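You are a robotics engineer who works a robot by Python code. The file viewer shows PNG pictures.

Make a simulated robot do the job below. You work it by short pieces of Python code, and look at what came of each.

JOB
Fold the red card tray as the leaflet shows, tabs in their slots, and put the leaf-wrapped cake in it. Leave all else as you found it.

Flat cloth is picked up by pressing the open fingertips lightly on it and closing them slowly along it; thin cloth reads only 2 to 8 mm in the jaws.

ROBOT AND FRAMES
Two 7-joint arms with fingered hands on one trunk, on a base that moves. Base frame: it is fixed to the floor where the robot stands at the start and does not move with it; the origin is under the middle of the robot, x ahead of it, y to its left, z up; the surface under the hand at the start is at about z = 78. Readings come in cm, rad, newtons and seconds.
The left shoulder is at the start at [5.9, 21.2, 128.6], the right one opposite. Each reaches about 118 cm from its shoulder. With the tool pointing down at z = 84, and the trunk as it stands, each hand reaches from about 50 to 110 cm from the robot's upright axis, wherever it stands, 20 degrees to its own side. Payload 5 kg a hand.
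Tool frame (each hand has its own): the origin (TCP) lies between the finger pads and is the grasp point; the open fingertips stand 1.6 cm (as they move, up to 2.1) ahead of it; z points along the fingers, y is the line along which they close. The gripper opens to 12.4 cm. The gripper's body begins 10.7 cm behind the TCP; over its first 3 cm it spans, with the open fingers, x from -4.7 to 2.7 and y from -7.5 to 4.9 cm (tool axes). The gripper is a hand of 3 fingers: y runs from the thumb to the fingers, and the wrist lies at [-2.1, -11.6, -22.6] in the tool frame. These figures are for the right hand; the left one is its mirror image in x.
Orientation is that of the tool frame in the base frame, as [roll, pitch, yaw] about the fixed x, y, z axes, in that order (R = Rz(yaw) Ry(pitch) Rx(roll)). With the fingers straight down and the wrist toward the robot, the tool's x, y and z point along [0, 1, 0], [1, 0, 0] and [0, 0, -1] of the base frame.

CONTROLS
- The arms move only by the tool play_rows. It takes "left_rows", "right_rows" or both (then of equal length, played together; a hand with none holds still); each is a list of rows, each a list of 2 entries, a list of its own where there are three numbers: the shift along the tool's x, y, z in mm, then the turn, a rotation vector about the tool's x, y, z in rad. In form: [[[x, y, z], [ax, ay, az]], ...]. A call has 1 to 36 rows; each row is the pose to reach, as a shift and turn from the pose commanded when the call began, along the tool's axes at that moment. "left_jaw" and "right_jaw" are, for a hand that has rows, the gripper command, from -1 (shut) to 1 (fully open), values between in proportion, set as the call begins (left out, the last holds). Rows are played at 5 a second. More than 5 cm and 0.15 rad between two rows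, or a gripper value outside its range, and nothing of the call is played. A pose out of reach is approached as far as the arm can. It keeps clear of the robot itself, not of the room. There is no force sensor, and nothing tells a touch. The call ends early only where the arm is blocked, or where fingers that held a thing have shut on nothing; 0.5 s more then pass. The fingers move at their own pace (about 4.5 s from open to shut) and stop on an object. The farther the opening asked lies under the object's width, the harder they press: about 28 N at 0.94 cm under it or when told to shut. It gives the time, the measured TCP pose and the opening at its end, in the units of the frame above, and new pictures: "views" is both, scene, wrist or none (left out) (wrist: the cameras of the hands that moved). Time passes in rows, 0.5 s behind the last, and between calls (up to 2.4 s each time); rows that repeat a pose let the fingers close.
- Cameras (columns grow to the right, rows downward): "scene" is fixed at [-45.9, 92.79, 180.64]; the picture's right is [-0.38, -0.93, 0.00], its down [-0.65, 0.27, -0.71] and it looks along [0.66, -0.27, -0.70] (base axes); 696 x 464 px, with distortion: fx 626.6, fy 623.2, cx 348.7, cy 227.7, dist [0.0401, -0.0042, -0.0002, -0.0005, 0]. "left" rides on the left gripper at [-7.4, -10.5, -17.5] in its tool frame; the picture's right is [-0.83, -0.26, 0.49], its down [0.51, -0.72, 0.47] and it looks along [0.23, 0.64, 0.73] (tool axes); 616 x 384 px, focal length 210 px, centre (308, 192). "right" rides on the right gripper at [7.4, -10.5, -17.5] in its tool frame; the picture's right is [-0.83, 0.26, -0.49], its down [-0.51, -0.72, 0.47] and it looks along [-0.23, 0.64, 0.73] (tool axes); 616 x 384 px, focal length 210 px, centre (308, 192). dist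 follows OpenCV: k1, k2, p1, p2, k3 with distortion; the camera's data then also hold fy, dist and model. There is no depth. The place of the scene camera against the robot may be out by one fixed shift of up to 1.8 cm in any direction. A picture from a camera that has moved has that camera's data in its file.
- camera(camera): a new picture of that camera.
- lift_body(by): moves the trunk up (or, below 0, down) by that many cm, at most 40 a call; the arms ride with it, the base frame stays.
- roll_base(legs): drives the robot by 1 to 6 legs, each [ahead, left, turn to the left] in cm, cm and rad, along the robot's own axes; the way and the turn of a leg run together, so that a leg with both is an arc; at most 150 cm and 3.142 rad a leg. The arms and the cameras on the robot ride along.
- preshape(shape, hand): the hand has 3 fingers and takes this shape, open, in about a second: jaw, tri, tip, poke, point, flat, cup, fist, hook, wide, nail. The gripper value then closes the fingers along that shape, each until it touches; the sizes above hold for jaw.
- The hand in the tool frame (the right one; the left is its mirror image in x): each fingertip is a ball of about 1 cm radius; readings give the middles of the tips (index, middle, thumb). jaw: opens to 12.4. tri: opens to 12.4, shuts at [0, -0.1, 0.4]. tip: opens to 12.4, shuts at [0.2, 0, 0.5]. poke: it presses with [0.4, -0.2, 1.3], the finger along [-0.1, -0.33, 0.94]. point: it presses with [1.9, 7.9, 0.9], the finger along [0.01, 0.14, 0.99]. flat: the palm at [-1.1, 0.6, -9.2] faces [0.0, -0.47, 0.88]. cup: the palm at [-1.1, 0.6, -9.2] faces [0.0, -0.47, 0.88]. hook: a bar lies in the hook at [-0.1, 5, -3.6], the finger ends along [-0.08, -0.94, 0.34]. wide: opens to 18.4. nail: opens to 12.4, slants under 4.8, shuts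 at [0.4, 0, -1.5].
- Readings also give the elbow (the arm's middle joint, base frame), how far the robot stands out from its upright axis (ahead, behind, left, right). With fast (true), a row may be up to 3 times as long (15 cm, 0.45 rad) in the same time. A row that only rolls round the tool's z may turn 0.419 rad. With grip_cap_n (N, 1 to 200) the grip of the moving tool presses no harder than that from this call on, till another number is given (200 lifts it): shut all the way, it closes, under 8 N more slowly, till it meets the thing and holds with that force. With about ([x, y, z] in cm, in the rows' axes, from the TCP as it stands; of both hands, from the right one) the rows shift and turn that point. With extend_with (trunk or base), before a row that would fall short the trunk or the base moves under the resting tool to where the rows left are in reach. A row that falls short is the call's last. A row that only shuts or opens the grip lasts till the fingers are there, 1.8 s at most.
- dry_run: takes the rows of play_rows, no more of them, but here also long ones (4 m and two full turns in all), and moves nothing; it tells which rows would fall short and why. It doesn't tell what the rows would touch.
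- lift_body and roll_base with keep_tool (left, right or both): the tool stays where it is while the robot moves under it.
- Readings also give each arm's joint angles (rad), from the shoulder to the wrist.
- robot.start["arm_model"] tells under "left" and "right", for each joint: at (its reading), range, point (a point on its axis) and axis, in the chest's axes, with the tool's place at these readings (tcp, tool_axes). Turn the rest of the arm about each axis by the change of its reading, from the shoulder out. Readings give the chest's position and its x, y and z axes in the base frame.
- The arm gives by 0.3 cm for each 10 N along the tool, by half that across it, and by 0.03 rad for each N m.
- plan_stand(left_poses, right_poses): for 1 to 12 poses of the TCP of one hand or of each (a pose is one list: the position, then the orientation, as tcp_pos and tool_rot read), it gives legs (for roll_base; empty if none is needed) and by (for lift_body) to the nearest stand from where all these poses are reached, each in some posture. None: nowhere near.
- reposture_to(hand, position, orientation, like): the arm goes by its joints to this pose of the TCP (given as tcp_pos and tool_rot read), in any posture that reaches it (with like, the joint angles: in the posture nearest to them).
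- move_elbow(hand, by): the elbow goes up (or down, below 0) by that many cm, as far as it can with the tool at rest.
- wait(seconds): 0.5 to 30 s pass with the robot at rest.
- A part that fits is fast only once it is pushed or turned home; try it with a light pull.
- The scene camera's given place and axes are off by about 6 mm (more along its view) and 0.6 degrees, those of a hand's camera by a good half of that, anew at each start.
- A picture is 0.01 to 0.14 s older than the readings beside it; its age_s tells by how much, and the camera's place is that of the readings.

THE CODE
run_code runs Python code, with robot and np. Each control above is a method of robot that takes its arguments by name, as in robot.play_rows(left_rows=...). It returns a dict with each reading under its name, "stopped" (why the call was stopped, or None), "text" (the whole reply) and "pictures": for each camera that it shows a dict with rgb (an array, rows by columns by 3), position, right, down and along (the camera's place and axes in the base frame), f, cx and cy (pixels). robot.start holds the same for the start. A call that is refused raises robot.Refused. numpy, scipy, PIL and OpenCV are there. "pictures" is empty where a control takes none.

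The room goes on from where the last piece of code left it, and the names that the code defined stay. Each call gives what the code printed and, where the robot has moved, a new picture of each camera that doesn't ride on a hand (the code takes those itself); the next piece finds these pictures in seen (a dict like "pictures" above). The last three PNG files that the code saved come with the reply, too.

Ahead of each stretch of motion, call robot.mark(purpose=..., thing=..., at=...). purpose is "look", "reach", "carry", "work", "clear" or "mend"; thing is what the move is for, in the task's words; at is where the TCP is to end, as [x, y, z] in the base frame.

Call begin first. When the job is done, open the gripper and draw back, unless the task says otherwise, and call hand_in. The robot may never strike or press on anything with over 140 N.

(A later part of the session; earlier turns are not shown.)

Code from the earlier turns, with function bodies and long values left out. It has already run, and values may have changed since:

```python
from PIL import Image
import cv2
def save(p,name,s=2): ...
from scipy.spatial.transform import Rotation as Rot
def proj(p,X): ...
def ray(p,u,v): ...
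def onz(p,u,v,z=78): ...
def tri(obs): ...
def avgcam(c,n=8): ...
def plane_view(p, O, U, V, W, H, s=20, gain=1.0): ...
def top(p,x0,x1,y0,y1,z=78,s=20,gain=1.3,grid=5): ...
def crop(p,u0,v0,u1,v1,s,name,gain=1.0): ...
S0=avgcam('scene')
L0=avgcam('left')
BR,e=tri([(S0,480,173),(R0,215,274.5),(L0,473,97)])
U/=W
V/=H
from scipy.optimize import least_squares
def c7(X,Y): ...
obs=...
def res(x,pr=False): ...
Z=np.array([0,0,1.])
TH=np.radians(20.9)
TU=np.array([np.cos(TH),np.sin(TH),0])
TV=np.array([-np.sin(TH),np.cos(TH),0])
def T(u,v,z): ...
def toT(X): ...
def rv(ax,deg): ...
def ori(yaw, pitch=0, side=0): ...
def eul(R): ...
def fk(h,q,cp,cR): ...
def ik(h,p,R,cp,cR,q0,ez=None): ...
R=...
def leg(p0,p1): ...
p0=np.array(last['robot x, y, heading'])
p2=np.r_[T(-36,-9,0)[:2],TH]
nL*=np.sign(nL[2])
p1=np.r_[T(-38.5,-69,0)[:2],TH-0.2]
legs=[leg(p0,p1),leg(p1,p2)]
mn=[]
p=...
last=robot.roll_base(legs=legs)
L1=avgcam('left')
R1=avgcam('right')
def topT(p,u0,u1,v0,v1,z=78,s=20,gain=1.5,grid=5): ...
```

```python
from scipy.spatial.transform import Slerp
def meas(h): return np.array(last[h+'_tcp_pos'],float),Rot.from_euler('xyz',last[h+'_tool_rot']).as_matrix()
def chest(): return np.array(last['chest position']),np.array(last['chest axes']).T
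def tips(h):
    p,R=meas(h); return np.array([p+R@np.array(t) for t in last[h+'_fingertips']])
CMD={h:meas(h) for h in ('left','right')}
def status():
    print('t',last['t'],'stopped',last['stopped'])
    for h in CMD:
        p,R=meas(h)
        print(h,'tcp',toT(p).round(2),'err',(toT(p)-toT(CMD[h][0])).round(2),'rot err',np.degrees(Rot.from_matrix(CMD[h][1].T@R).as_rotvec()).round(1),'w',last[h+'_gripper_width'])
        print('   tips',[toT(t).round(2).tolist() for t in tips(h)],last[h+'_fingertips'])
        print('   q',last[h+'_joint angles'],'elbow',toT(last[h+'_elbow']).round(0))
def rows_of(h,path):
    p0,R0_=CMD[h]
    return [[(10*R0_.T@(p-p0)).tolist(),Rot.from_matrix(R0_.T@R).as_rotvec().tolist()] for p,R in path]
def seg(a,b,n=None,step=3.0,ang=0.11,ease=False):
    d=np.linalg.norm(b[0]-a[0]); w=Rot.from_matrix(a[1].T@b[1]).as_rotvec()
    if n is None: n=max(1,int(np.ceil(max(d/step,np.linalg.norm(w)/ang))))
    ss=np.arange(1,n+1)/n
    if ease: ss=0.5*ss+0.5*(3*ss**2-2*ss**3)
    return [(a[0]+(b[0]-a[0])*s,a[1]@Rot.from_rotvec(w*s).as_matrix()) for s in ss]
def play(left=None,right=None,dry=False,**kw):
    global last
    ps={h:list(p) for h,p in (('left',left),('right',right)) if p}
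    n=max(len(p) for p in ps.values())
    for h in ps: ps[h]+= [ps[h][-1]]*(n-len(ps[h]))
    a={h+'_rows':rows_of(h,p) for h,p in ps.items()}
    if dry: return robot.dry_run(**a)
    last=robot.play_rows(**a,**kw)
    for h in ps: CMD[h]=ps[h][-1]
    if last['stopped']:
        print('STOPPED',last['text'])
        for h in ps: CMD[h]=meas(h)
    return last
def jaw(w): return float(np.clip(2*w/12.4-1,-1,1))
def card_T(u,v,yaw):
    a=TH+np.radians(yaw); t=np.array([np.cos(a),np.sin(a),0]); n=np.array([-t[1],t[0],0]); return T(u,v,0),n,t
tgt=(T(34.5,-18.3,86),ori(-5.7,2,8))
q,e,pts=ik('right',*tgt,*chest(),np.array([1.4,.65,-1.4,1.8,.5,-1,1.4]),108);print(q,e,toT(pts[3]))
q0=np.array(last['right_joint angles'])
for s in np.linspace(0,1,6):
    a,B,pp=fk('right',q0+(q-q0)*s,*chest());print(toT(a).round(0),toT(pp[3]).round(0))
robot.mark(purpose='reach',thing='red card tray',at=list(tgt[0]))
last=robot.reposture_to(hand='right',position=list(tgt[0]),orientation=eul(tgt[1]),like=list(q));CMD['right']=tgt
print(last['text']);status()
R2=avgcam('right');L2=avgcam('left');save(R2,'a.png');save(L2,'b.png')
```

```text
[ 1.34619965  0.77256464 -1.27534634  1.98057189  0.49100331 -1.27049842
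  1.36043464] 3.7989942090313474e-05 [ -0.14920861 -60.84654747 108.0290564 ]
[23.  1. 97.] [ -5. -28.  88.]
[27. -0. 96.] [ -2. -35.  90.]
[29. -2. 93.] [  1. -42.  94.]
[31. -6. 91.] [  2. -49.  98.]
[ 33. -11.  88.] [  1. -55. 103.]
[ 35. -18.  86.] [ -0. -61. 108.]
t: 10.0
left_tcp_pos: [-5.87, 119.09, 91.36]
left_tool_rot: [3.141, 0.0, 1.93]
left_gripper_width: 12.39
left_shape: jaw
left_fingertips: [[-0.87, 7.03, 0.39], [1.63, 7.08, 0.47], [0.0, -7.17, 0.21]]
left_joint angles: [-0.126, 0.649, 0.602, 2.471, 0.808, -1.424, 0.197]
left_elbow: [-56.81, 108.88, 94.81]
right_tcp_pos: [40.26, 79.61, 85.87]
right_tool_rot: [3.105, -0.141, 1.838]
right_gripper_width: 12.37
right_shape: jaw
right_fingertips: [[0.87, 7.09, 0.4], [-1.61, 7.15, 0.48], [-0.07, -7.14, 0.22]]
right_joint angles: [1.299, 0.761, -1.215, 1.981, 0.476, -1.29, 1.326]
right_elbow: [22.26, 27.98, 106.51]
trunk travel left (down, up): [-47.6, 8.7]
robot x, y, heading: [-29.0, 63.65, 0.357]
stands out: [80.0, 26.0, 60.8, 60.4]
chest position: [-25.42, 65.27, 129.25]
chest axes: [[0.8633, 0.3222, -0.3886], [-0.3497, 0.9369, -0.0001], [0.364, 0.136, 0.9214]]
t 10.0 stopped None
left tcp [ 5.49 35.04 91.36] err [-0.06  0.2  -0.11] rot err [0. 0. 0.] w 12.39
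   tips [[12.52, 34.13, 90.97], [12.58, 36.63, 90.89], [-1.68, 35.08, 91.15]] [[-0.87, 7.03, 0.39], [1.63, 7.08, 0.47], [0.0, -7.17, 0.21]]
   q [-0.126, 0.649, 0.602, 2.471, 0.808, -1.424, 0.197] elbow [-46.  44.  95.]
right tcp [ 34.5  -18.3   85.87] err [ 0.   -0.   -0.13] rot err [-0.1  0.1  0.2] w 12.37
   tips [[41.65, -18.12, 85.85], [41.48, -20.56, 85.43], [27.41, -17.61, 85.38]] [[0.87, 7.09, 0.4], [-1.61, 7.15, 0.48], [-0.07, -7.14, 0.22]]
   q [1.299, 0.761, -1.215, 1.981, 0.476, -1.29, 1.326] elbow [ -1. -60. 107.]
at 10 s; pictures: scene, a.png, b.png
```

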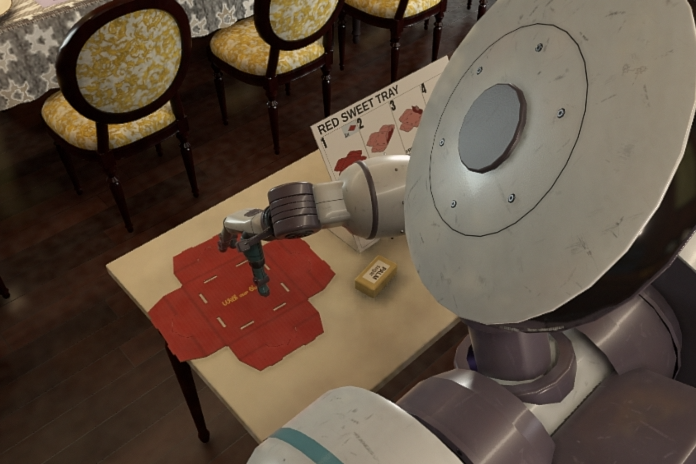

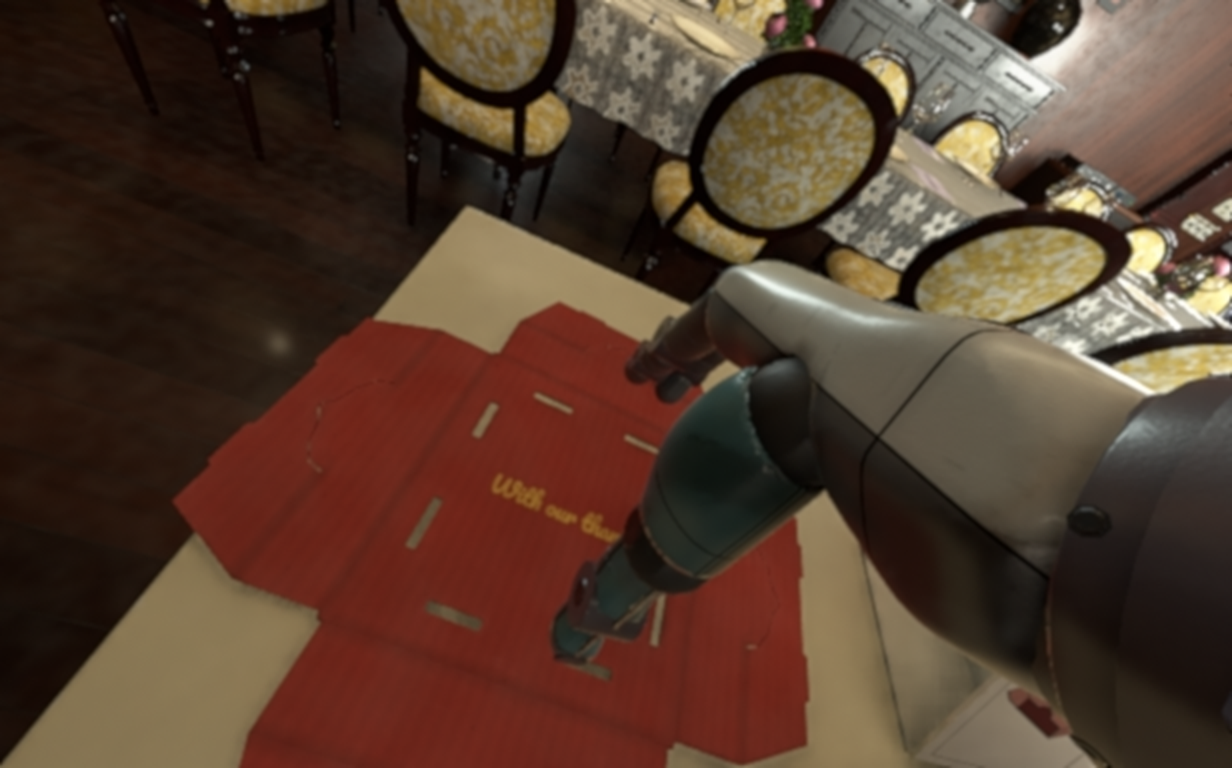

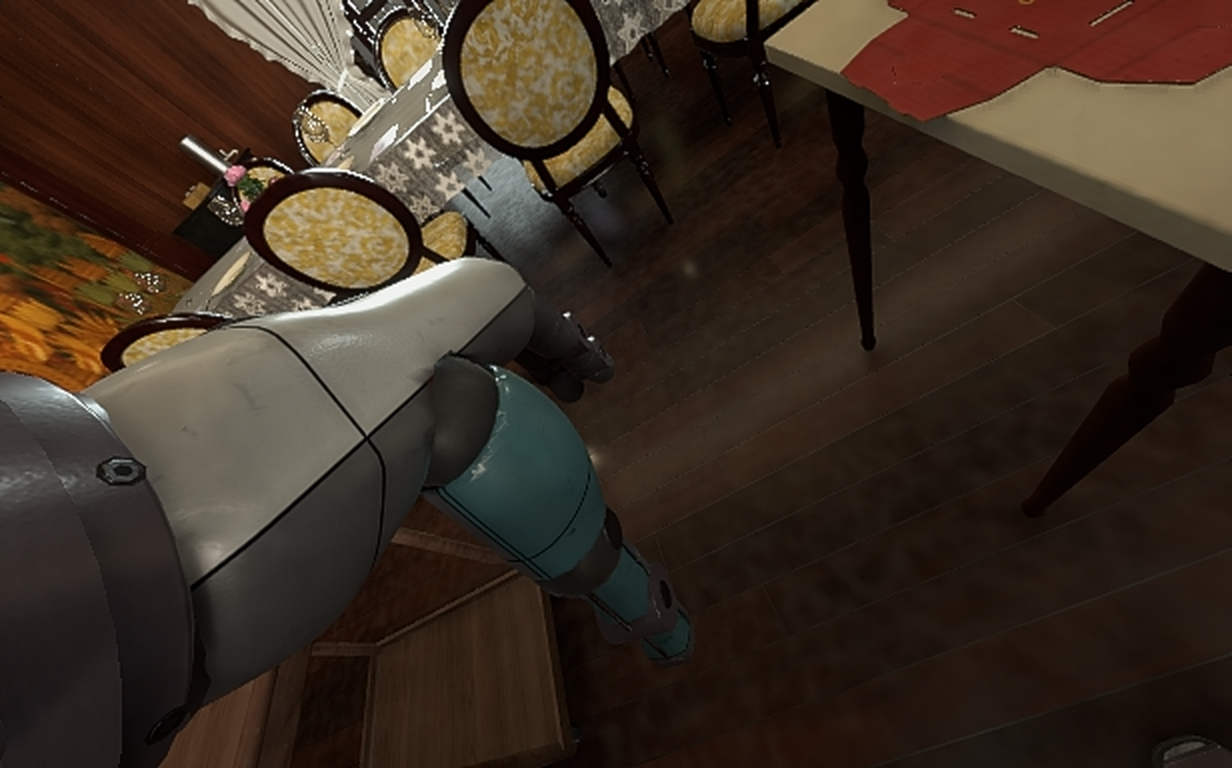

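```python
from scipy import ndimage as ndi
def cardpt(c,k,r,t,z):
    a=TH+np.radians(c[2])+k*np.pi/2; n=np.array([np.cos(a),np.sin(a),0]); tt=np.array([-n[1],n[0],0])
    return T(c[0],c[1],z)+n*r+tt*t
def find_slot(p,c,k,s,z=78.2):
    a=TH+np.radians(c[2])+k*np.pi/2; n=np.array([np.cos(a),np.sin(a),0]); tt=np.array([-n[1],n[0],0])
    X=cardpt(c,k,7.6,s*3.85,z); O=X-3*tt-1.6*n
    im=plane_view(p,O,tt,n,6,3.2,20).astype(float)
    g=im[...,1]-np.median(im[...,1]); red=im[...,0]>1.7*im[...,1]+3
    if red.mean()<0.6: return None
    lab,nl=ndi.label(g>0.4*np.percentile(g,98.5))
    best=None
    for i in range(1,nl+1):
        yy,xx=np.nonzero(lab==i); L=(xx.max()-xx.min())/20; Wd=(yy.max()-yy.min())/20
        if 2.5<L<3.5 and Wd<0.9 and xx.min()>1 and xx.max()<118 and yy.min()>1 and yy.max()<62:
            best=O+tt*xx.mean()/20+n*yy.mean()/20
    return None if best is None else proj(p,best)
def corr(p,e):
    q=dict(p); B=np.stack([p['right'],p['down'],p['along']],1); q['position']=p['position']+B@e[:3]
    B=B@Rot.from_rotvec(np.radians(e[3:6])).as_matrix(); q['right'],q['down'],q['along']=B.T; return q
OB=[]
for cam,p,c in [('scene',S0,(35.8,-17,-5.7)),('left',L0,(34.6,-17.8,-5.7)),('left',L1,(35.3,-17.9,-5.7)),('right',R1,(34.6,-17.5,-5.7)),('right',R2,(34.6,-17.5,-5.7))]:
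    for k in range(4):
        for s in (1,-1):
            px=find_slot(p,c,k,s)
            if px is not None: OB.append((cam,p,k,'s',s,px))
    print(cam,len(OB))
for k,o in obs.items():
    for key,px in o.items():
        if key[0]!='s': OB.append(('scene',S0,k,key[0],1 if key[-1]=='p' else -1,np.array(c7(*px))))
c2=lambda X,Y:np.array([(X+.5)/2-.5,(Y+.5)/2-.5])
for k,ty,s,px in [(1,'i',-1,(368,319)),(1,'o',-1,(441,330)),(1,'i',1,(173,501)),(1,'o',1,(232,579)),(0,'i',1,(561,301)),(0,'o',1,(521,322)),(2,'o',-1,(247,735)),(3,'i',-1,(806,746)),(3,'o',-1,(737,764))]: OB.append(('right',R2,k,ty,s,c2(*px)))
for k,ty,s,px in [(1,'i',-1,(587,376)),(1,'i',1,(530,478)),(2,'i',1,(720,734)),(3,'i',-1,(813,654))]: OB.append(('right',R1,k,ty,s,c2(*px)))
for k,ty,s,px in [(1,'i',-1,(265,219)),(1,'i',1,(510,367)),(2,'o',-1,(1036,248)),(2,'i',-1,(1325,252))]: OB.append(('left',L1,k,ty,s,np.array([376+(px[0]+.5)/6-.5,(px[1]+.5)/6-.5])))
def res(x):
    c=x[:3];z=x[3];sd,st,ro,wo,ri,wi=x[4:10];E=dict(scene=x[10:16],left=x[16:22],right=x[22:28]);out=[]
    for cam,p,k,ty,s,px in OB:
        r,t={'s':(sd,st),'o':(ro,wo),'i':(ri,wi)}[ty]
        out+=list((proj(corr(p,E[cam]),cardpt(c,k,r,s*t,z))-px)/0.4)
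    return np.r_[out,E['scene'][:3]/1.2,E['scene'][3:]/.5,E['left'][:3]/.22,E['left'][3:]/.25,E['right'][:3]/.22,E['right'][3:]/.25]
f=least_squares(res,np.r_[34.6,-17.5,-5.7,78.1,7.6,3.85,13.9,9.3,18.4,7.4,np.zeros(18)],loss='soft_l1')
np.set_printoptions(suppress=True,linewidth=150)
print(f.x.round(2),f.fun.std(),np.abs(f.fun).max()); print(np.sqrt(np.diag(np.linalg.inv(f.jac.T@f.jac))).round(2))
EC=dict(scene=f.x[10:16],left=f.x[16:22],right=f.x[22:28]); c0=f.x[:3]; zc=f.x[3]
Cc,n_,t_=card_T(*c0)
im=plane_view(corr(R2,EC['right']),Cc+Z*(zc+.1)+n_*20+t_*11,-n_,-t_,22,22,50,2.0).copy()
for i in range(22):
    cv2.putText(im,str(20-i),(i*50,12),0,.45,(0,255,255))
    for j in range(22): cv2.circle(im,(i*50,j*50),1,(0,255,255),-1)
Image.fromarray(im).save('a.png')
```

```text
scene 8
left 13
left 16
right 20
right 25
[ 34.67 -17.5   -5.57  78.13   7.48   3.8   13.65   9.18  18.05   7.22   0.72  -0.27   2.14  -0.43  -0.13  -0.21  -0.1    0.03   0.03  -0.26  -0.04
   0.16   0.    -0.04  -0.06  -0.17  -0.24   0.08] 0.9799121313936734 4.401898157908732
[0.18 0.17 0.13 0.16 0.02 0.02 0.04 0.03 0.04 0.03 0.44 0.43 0.39 0.17 0.18 0.14 0.17 0.17 0.16 0.14 0.13 0.04 0.18 0.17 0.17 0.12 0.14 0.13]
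at 10 s; pictures: a.png
```

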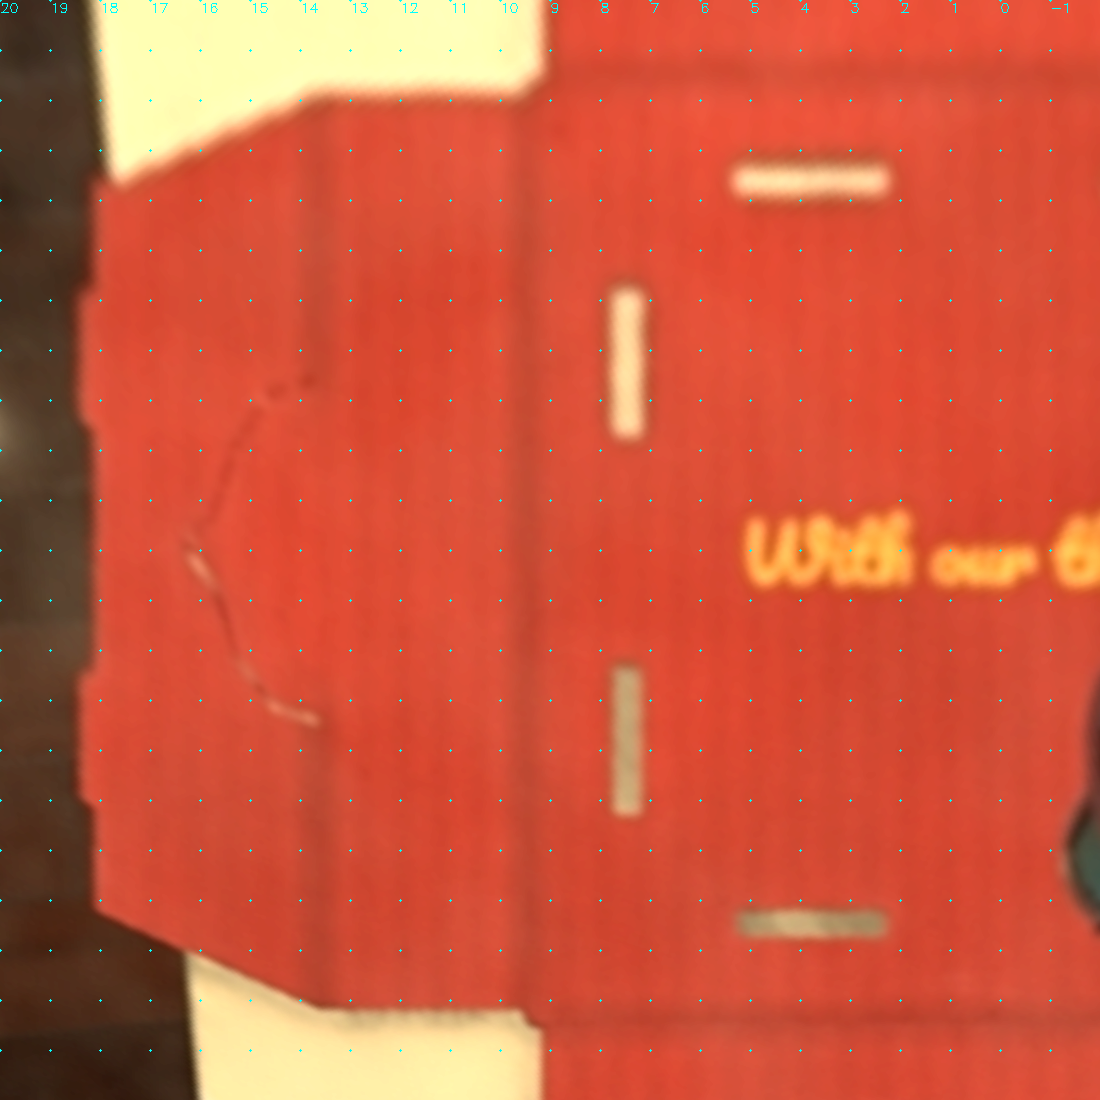

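```python
tgt=(T(34.6,-18.7,79.75),ori(-5.6,2.3,8))
mid=(T(34.6,-18.7,81),tgt[1])
path=seg(CMD['right'],mid,6)+seg(mid,tgt,4)
robot.mark(purpose='reach',thing='red card tray',at=list(tgt[0]))
play(right=path,right_jaw=jaw(9));status()
R3=avgcam('right',4);save(R3,'a.png')
```

```text
t 12.1 stopped None
left tcp [ 5.48 35.03 91.38] err [-0.08  0.19 -0.09] rot err [0. 0. 0.] w 12.39
   tips [[12.5, 34.12, 90.99], [12.57, 36.62, 90.91], [-1.69, 35.07, 91.17]] [[-0.87, 7.03, 0.39], [1.63, 7.08, 0.47], [0.0, -7.17, 0.21]]
   q [-0.127, 0.649, 0.6, 2.47, 0.806, -1.422, 0.197] elbow [-46.  43.  95.]
right tcp [ 34.75 -18.66  80.03] err [0.15 0.04 0.28] rot err [0.3 0.  0.2] w 9.2
   tips [[40.35, -18.33, 79.85], [40.1, -20.61, 79.53], [29.19, -18.06, 79.39]] [[0.83, 5.53, 0.5], [-1.48, 5.5, 0.49], [-0.02, -5.61, 0.44]]
   q [1.23, 0.747, -1.241, 1.908, 0.4, -1.201, 1.337] elbow [ -2. -60. 104.]
at 12 s; pictures: scene, a.png
```

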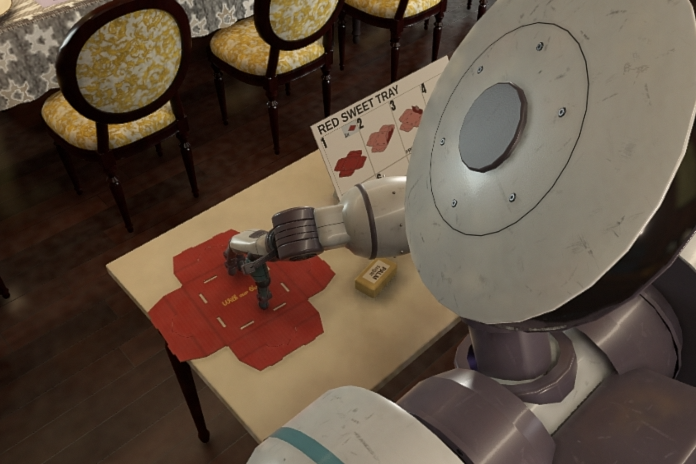

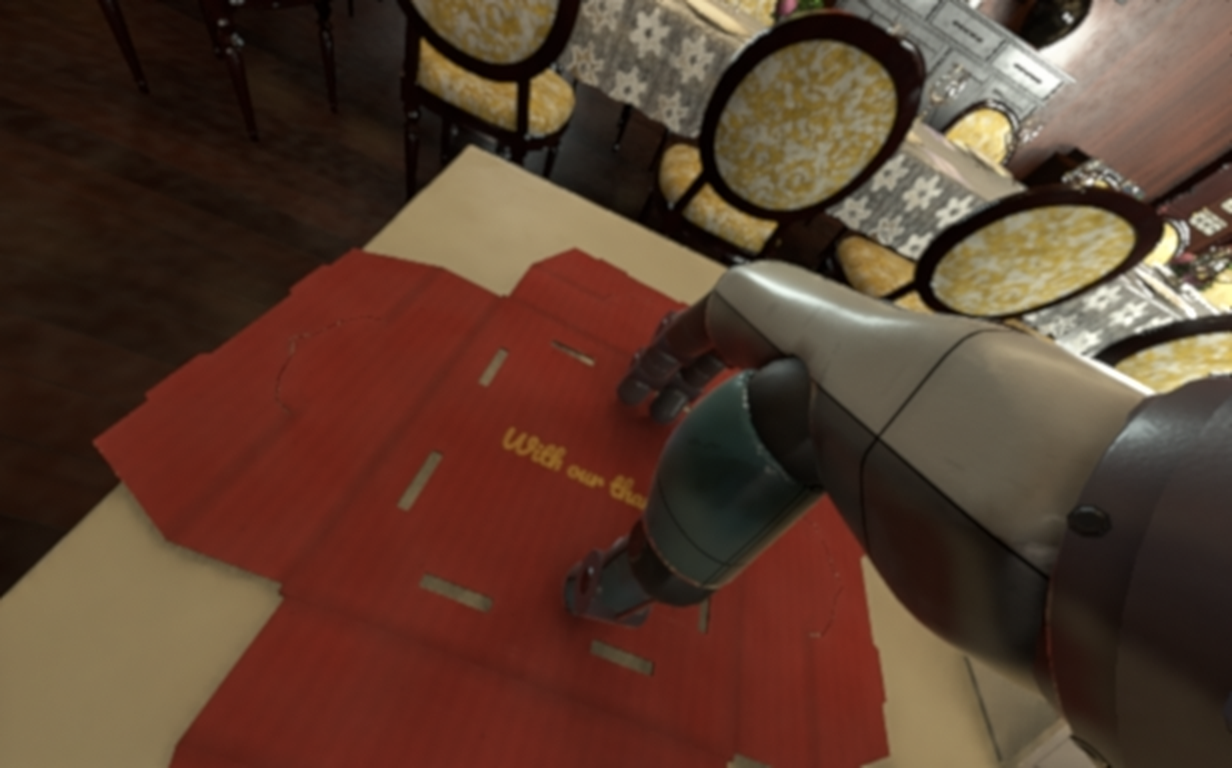

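```python
def moved(pose,ca,cb):
    Rz=rv(Z,cb[2]-ca[2]); return (T(cb[0],cb[1],0)+Rz@(pose[0]-T(ca[0],ca[1],0)),Rz@pose[1])
def fit_card(pics,c,z=78.25,verbose=True):
    for it in range(2):
        ob=[]
        for cam,p in pics:
            p=corr(p,EC[cam])
            for k in range(4):
                for s in (1,-1):
                    px=find_slot(p,c,k,s,z)
                    if px is not None: ob.append((cam,k,s,onz(p,*px,z)))
        if len(ob)<2: print('too few slots',len(ob)); return np.array(c)
        f=least_squares(lambda x:np.concatenate([(cardpt(x,k,7.47,s*3.8,z)-X)[:2] for _,k,s,X in ob]),c,loss='soft_l1',f_scale=.15);c=f.x
    if verbose: print('card',c.round(2),[(o[0][0],o[1],o[2]) for o in ob],'res',np.abs(f.fun).max().round(2))
    return c
cg=np.array([30.5,-14.5,0])
tgt=moved(CMD['right'],c0,cg)
robot.mark(purpose='carry',thing='red card tray',at=list(tgt[0]))
play(right=seg(CMD['right'],tgt,7,ease=True));status()
R4=avgcam('right',4);S4=avgcam('scene',4);save(R4,'a.png')
c=fit_card([('right',R4)],cg);fit_card([('scene',S4)],cg)
FT=np.array([0.0,4.5,0.5])  # left fingers' mid tip in tool frame at opening 7
def Fpose(c,r,z,pitch,t=3.0,ft=None):
    Cc,n_,t_=card_T(*c); R=ori(c[2]-90,pitch)
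    return (Cc+n_*(9.5+r)+t_*t+Z*(ZB+z)-R@(FT if ft is None else ft),R)
ZB=78.28
tgt=Fpose(c,15,-2.5,70)
q0=np.array(last['left_joint angles'])
for ez in (95,100,104):
    q,e,pts=ik('left',*tgt,*chest(),np.array([1.1,.6,-.7,.8,2.4,-1.4,-1.9]),ez);print(q.round(2),e,toT(pts[3]),toT(pts[5]))
for s in np.linspace(0,1,7):
    a,B,pp=fk('left',q0+(q-q0)*s,*chest());print(toT(a).round(0),toT(pp[3]).round(0),toT(pp[5]).round(0))
```

```text
t 14.0 stopped None
left tcp [ 5.45 35.03 91.37] err [-0.1   0.19 -0.1 ] rot err [0. 0. 0.] w 12.39
   tips [[12.48, 34.12, 90.98], [12.54, 36.62, 90.9], [-1.71, 35.07, 91.16]] [[-0.87, 7.03, 0.39], [1.63, 7.08, 0.47], [0.0, -7.17, 0.21]]
   q [-0.127, 0.649, 0.599, 2.47, 0.806, -1.422, 0.195] elbow [-46.  43.  95.]
right tcp [ 30.56 -15.76  79.91] err [ 0.02 -0.06  0.16] rot err [ 0.4  0.1 -0.1] w 8.93
   tips [[36.1, -14.85, 79.72], [36.08, -17.14, 79.41], [24.97, -15.58, 79.46]] [[0.83, 5.53, 0.5], [-1.48, 5.5, 0.49], [0.15, -5.6, 0.28]]
   q [1.215, 0.752, -1.271, 1.986, 0.387, -1.19, 1.311] elbow [ -3. -60. 104.]
too few slots 0
too few slots 0
[ 1.13  0.32 -0.45  0.21  2.33 -1.96 -2.14] 0.0237270629581765 [ 3.27861869 25.98926182 96.71682424] [35.61718716 37.15065615 68.56439907]
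[ 1.18  0.29 -0.44  0.11  2.29 -1.99 -2.18] 0.023084131641258603 [ 4.89894152 24.96713139 98.07403693] [35.61907473 37.15105215 68.56539391]
[ 1.19  0.28 -0.26  0.08  2.1  -2.01 -2.18] 0.049791017482729356 [ 5.28069241 25.01949986 98.53781873] [35.59525951 37.14768669 68.58982724]
[ 6. 35. 91.] [-46.  43.  95.] [ -6.  37. 114.]
[ 9. 36. 80.] [-38.  41.  91.] [  4.  45. 103.]
[13. 33. 72.] [-30.  38.  88.] [13. 49. 92.]
[18. 27. 67.] [-21.  35.  87.] [21. 48. 81.]
[23. 21. 66.] [-11.  32.  89.] [28. 44. 73.]
[28. 15. 67.] [-3. 28. 93.] [33. 40. 69.]
[33. 12. 72.] [ 5. 25. 99.] [36. 37. 69.]
at 14 s; pictures: scene, a.png
```

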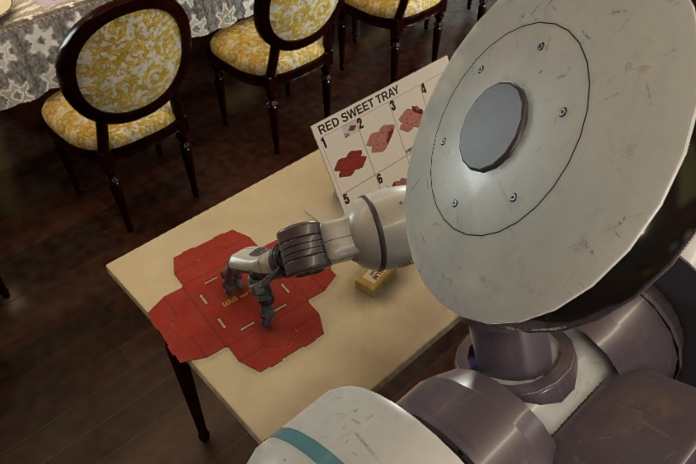

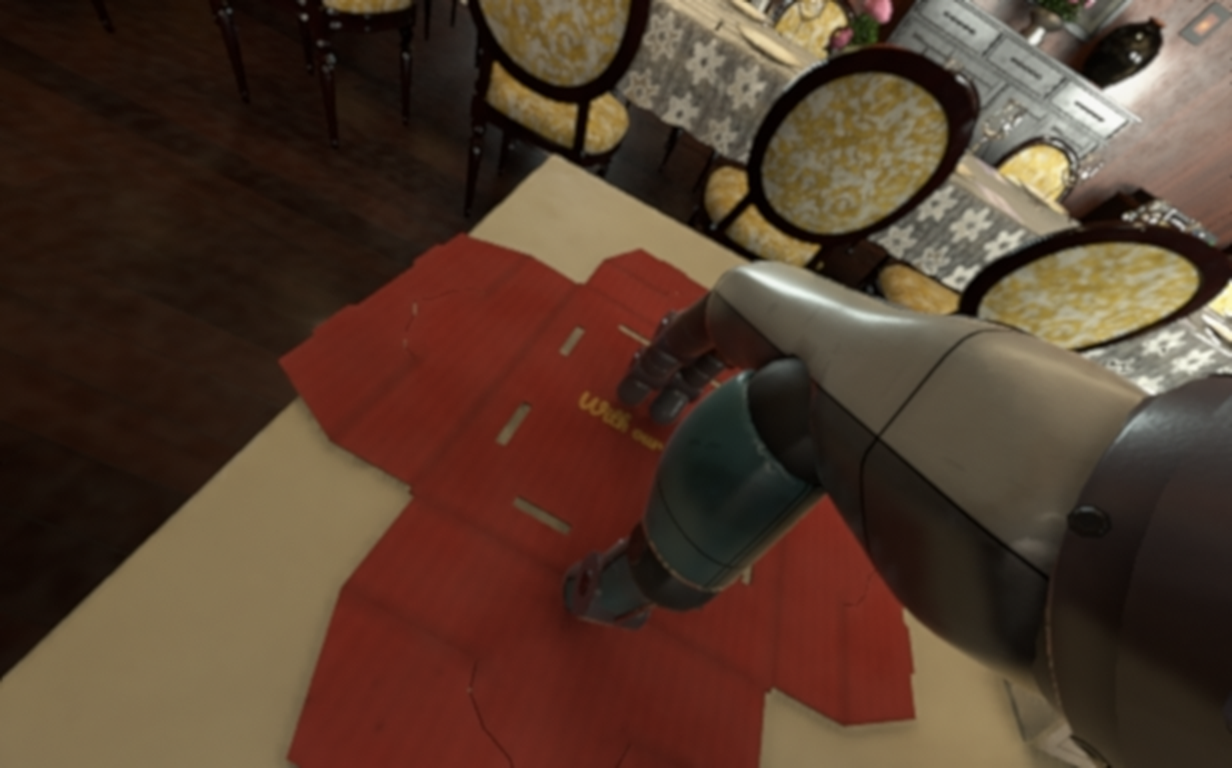

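```python
c=fit_card([('right',R4)],c0);fit_card([('right',R3)],c0);fit_card([('right',R2)],c0);fit_card([('scene',S4)],c0)
def loc(c,X):
    Cc,n_,t_=card_T(*c); d=np.asarray(X)-Cc; return np.array([d@n_-9.5,d@t_,d[2]-ZB])
def W_(c,r,t,z):
    Cc,n_,t_=card_T(*c); return Cc+n_*(9.5+r)+t_*t+Z*(ZB+z)
ZB=78.35
def Hpose(c,r,t,z,yaw=0,pitch=2.0,side=8): return (W_(c,r,t,z),ori(c[2]+yaw,pitch,side))
for p,cam,pts in [(R2,'right',[(468,206),(375,314),(190,537),(10,755)]),(R3,'right',[(470,145),(365,246),(119,483),(3,597)]),(R4,'right',[(555,155),(297,400),(3,680)])]:
    print([toT(onz(corr(p,EC[cam]),*c2(*q),78.15)).round(2).tolist() for q in pts])
print([toT(onz(corr(L1,EC['left']),376+(X+.5)/6-.5,(Y+.5)/6-.5,78.15)).round(2).tolist() for X,Y in [(38,130),(262,224),(590,352),(1400,695)]])
FT=np.array([0.0,4.5,0.5])
for r,z,pi_ in [(11,-1.6,65),(8.5,-1.6,65),(8.5,-1.6,60),(5.4,1,55)]:
  tg=Fpose(c,r,z,pi_,-3.2)
  for ez in (92,100):
    q,e,pts=ik('left',*tg,*chest(),np.array([1.1,.6,-.7,.8,2.4,-1.4,-1.9]),ez);print(r,pi_,q.round(2),round(e,2),toT(pts[3]).round(),toT(pts[5]).round())
r=play(left=[Fpose(c,11,-1.6,62,-3.2),Fpose(c,8.5,-1.6,62,-3.2),Fpose(c,5.4,1,55,-3.2),Fpose(c,5.4,1,55,-3.2),Fpose(c,-1.1,5.4,5,-3.2),Fpose(c,-5,2.5,0,-3.2)],right=[Hpose(c,1.4,0,1.5,-6)]*3+[Hpose(c,-11,0,1.5,0)]*3,dry=True);print(r['text'])
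```

```text
card [ 34.55 -17.26  -5.3 ] [('r', 0, 1), ('r', 1, 1), ('r', 1, -1), ('r', 2, -1)] res 0.15
card [ 34.73 -17.48  -5.4 ] [('r', 1, 1), ('r', 1, -1), ('r', 2, 1), ('r', 2, -1)] res 0.07
card [ 34.63 -17.47  -5.4 ] [('r', 0, 1), ('r', 0, -1), ('r', 1, 1), ('r', 1, -1), ('r', 2, -1)] res 0.09
card [ 34.36 -17.34  -5.92] [('s', 0, 1), ('s', 1, 1), ('s', 1, -1), ('s', 2, 1), ('s', 2, -1), ('s', 3, -1)] res 0.03
[[61.0, -0.63, 78.15], [44.3, -0.43, 78.15], [28.02, -0.46, 78.15], [20.35, -0.5, 78.15]]
[[60.75, -0.54, 78.15], [44.34, -0.5, 78.15], [28.26, -0.47, 78.15], [24.45, -0.51, 78.15]]
[[60.72, -0.79, 78.15], [28.0, -0.57, 78.15], [17.2, -0.52, 78.15]]
[[60.73, -0.18, 78.15], [43.5, -0.04, 78.15], [27.82, -0.18, 78.15], [7.39, 0.13, 78.15]]
11 65 [ 1.    0.29 -0.27  0.57  2.11 -1.83 -1.95] 0.0 [-1. 25. 93.] [38. 31. 72.]
11 65 [ 1.15  0.45 -1.11  0.57  2.86 -1.69 -2.14] 0.0 [ 2. 31. 97.] [38. 31. 72.]
8.5 65 [ 0.99  0.31 -0.42  0.63  2.25 -1.75 -1.95] 0.0 [-2. 26. 92.] [38. 28. 72.]
8.5 65 [ 1.14  0.45 -1.11  0.63  2.86 -1.63 -2.13] 0.0 [ 1. 31. 97.] [38. 28. 72.]
8.5 60 [ 0.97  0.36 -0.47  0.75  2.24 -1.67 -1.91] 0.0 [-3. 28. 92.] [38. 29. 74.]
8.5 60 [ 1.16  0.52 -1.18  0.75  2.86 -1.53 -2.12] 0.0 [ 1. 34. 98.] [38. 29. 74.]
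5.4 55 [ 0.93  0.43 -0.54  0.98  2.25 -1.5  -1.8 ] 0.0 [-5. 31. 92.] [37. 26. 79.]
5.4 55 [ 1.16  0.6  -1.19  0.98  2.8  -1.34 -2.04] 0.0 [ -0.  37. 100.] [37. 26. 79.]
every row is in reach
left fingertips at the last pose, as now bent (base frame): [[35.3, 81.3, 80.8], [37.8, 82.0, 80.7], [32.4, 95.3, 81.0]]
right fingertips at the last pose, as now bent (base frame): [[45.4, 81.5, 79.7], [46.0, 79.3, 79.3], [34.9, 77.7, 79.4]]
at 14 s; pictures: scene
```

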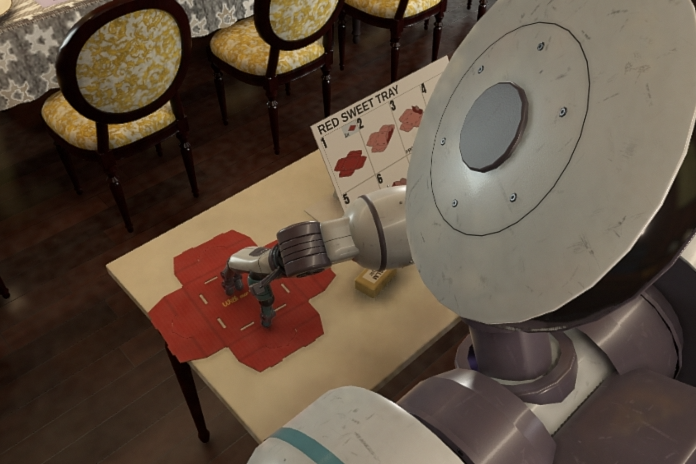

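```python
def Fpose(c,r,z,pitch,t=-3.2,ft=None,yaw=0):
    R=ori(c[2]-90+yaw,pitch)
    return (W_(c,r,t,z)-R@(FT if ft is None else np.array(ft)),R)
tgt=Fpose(c,13,-1.8,62,yaw=8)
q,e,pts=ik('left',*tgt,*chest(),np.array([1.0,.4,-.5,.7,2.2,-1.7,-1.9]),93);print(q,e)
robot.mark(purpose='reach',thing='red card tray, first wall',at=list(tgt[0]))
last=robot.reposture_to(hand='left',position=list(tgt[0]),orientation=eul(tgt[1]),like=list(q));CMD['left']=tgt
status()
def look(n=3,s=2):
    global L,R,S
    L=avgcam('left',n);R=avgcam('right',n);S=avgcam('scene',n)
    for p,nm in ((L,'a.png'),(R,'b.png')): crop(p,0,0,616,384,s,nm,1.4)
look()
```

```text
[ 0.92937431  0.48779691 -0.61186779  0.81133912  2.49829417 -1.53766582 -1.983479  ] 0.00012738533094557985
t 18.1 stopped None
left tcp [33.39  7.99 72.86] err [0.07 0.01 0.05] rot err [-0.3  0.1  0.2] w 12.39
   tips [[32.67, 4.34, 78.9], [35.15, 4.28, 78.97], [33.27, 11.14, 66.42]] [[-0.87, 7.03, 0.39], [1.61, 7.17, 0.52], [0.0, -7.17, 0.21]]
   q [0.93, 0.483, -0.602, 0.806, 2.491, -1.546, -1.984] elbow [-6. 33. 93.]
right tcp [ 30.46 -15.66  79.91] err [-0.08  0.05  0.16] rot err [ 0.4  0.3 -0.1] w 9.05
   tips [[36.0, -14.75, 79.72], [35.98, -17.04, 79.4], [24.85, -15.65, 79.39]] [[0.83, 5.53, 0.5], [-1.48, 5.5, 0.49], [-0.03, -5.62, 0.33]]
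   q [1.216, 0.752, -1.271, 1.988, 0.389, -1.192, 1.311] elbow [ -3. -60. 104.]
at 18 s; pictures: scene, a.png, b.png
```

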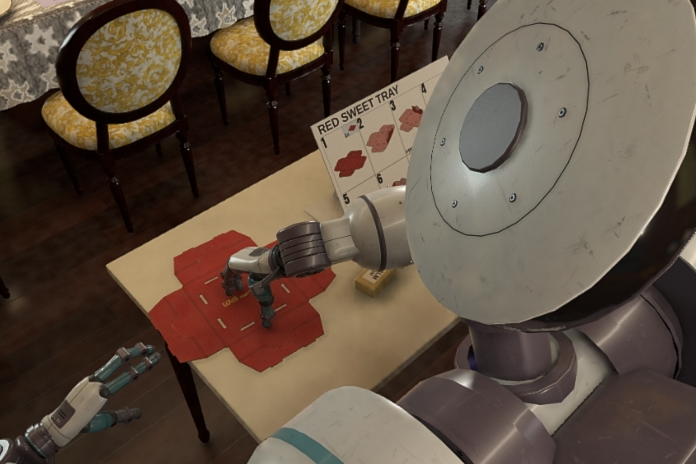

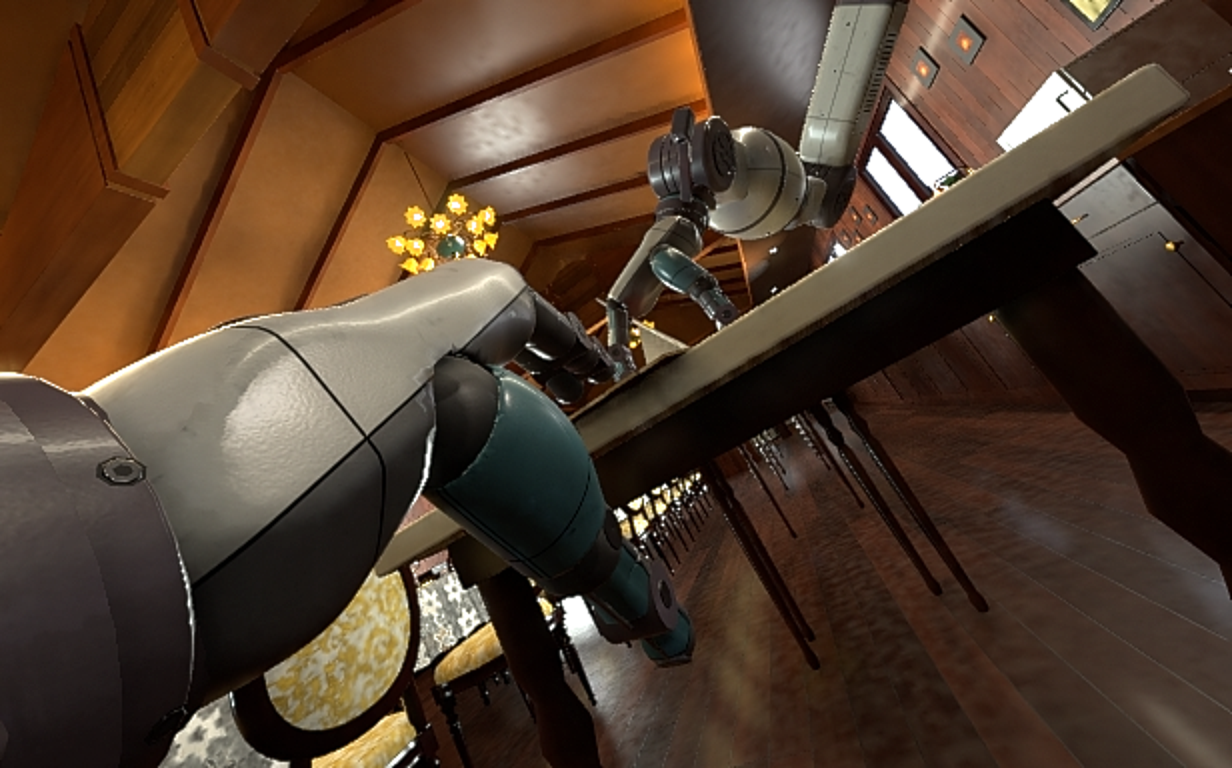

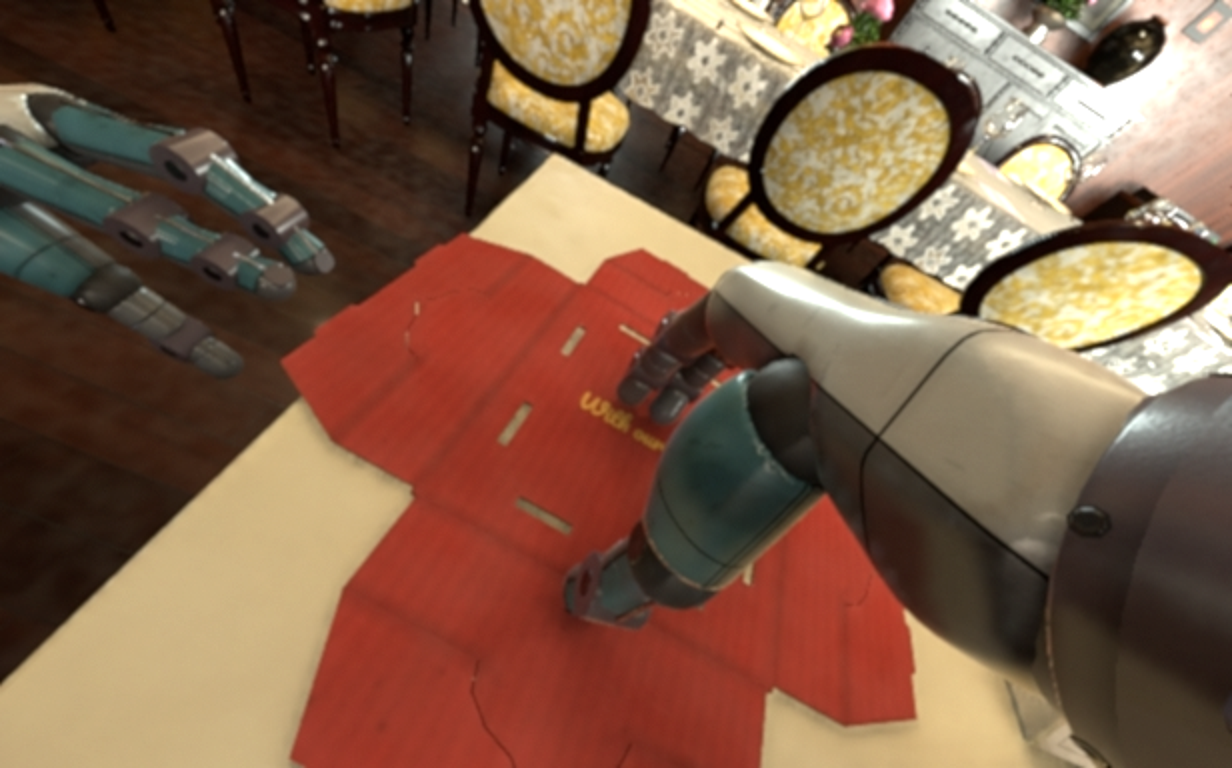

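```python
def hop(a,b,n,h):
    P=seg(a,b,n,ease=True); out=[(a[0]+Z*h*.7,a[1])]
    for i,(p,R_) in enumerate(P): out.append((p+Z*h*(1 if i<n-1 else .6),R_))
    return out+[(b[0]+Z*.25,b[1]),b]
hp=hop(CMD['right'],Hpose(c,1.3,0,1.42,-6),6,1.2)
a=Fpose(c,10.5,-1.8,62,yaw=8); b=Fpose(c,8.7,-1.6,62,yaw=8)
fp=seg(CMD['left'],a,8)+seg(a,b,4)
robot.mark(purpose='reach',thing='red card tray, first wall',at=list(b[0]))
play(left=fp,right=hp,left_jaw=jaw(7));status()
def st2():
    for h in CMD: print(h,'tips r,t,z',[loc(c,t).round(2).tolist() for t in tips(h)])
st2();look()
fit_card([('right',R)],c)
def zoom(p,cam,X,half,s,name,marks=(),lines=(),gain=1.5):
    p=corr(p,EC[cam]); u,v=proj(p,X); h_,w_=p['rgb'].shape[:2]
    hx,hy=(half,half) if np.isscalar(half) else half
    u0=int(np.clip(u-hx,0,w_-2*hx));v0=int(np.clip(v-hy,0,h_-2*hy))
    im=np.clip(p['rgb'][v0:v0+2*hy,u0:u0+2*hx].astype(float)*gain,0,255).astype(np.uint8)
    im=cv2.resize(im,None,fx=s,fy=s,interpolation=cv2.INTER_CUBIC)
    f=lambda X:tuple(int(round(a)) for a in (proj(p,X)-[u0,v0]+.5)*s-.5)
    for m in marks: cv2.drawMarker(im,f(m),(0,255,0),cv2.MARKER_CROSS,9,1)
    for ln in lines:
        for A,B in zip(ln[:-1],ln[1:]): cv2.line(im,f(A),f(B),(0,255,255),1,cv2.LINE_AA)
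    if name: Image.fromarray(im).save(name)
    ZM[name]=(p,u0,v0,s); return im
ZM={}
zoom(R,'right',tips('left')[0],(100,75),6,'b.png',tips('left'))
zoom(L,'left',tips('left')[0],(70,50),8,'a.png',tips('left'),gain=2);
```

```text
t 21.0 stopped None
left tcp [32.9   3.86 72.95] err [-0.03  0.15 -0.06] rot err [-0.1 -0.   0.2] w 7.09
   tips [[32.2, 1.28, 76.64], [34.5, 1.35, 76.63], [32.87, 5.72, 68.7]] [[-0.81, 4.45, 0.52], [1.49, 4.45, 0.56], [0.05, -4.63, 0.34]]
   q [0.897, 0.459, -0.592, 0.887, 2.464, -1.471, -1.962] elbow [-6. 32. 91.]
right tcp [35.54 -6.41 79.93] err [-0.01  0.1   0.16] rot err [ 0.3  0.1 -0.2] w 9.04
   tips [[41.15, -6.6, 79.71], [40.69, -8.84, 79.4], [30.03, -5.29, 79.33]] [[0.83, 5.53, 0.5], [-1.48, 5.5, 0.49], [-0.02, -5.64, 0.44]]
   q [1.253, 0.487, -1.265, 1.803, 0.304, -1.396, 1.463] elbow [  3. -49. 101.]
left tips r,t,z [[8.75, -4.06, -1.71], [9.03, -1.77, -1.72], [13.23, -3.79, -9.65]]
right tips r,t,z [[1.73, 5.58, 1.36], [-0.55, 5.33, 1.05], [2.01, -5.61, 0.98]]
card [ 34.41 -17.32  -5.74] [('r', 2, 1), ('r', 2, -1), ('r', 3, -1)] res 0.02
at 21 s; pictures: scene, b.png, a.png
```

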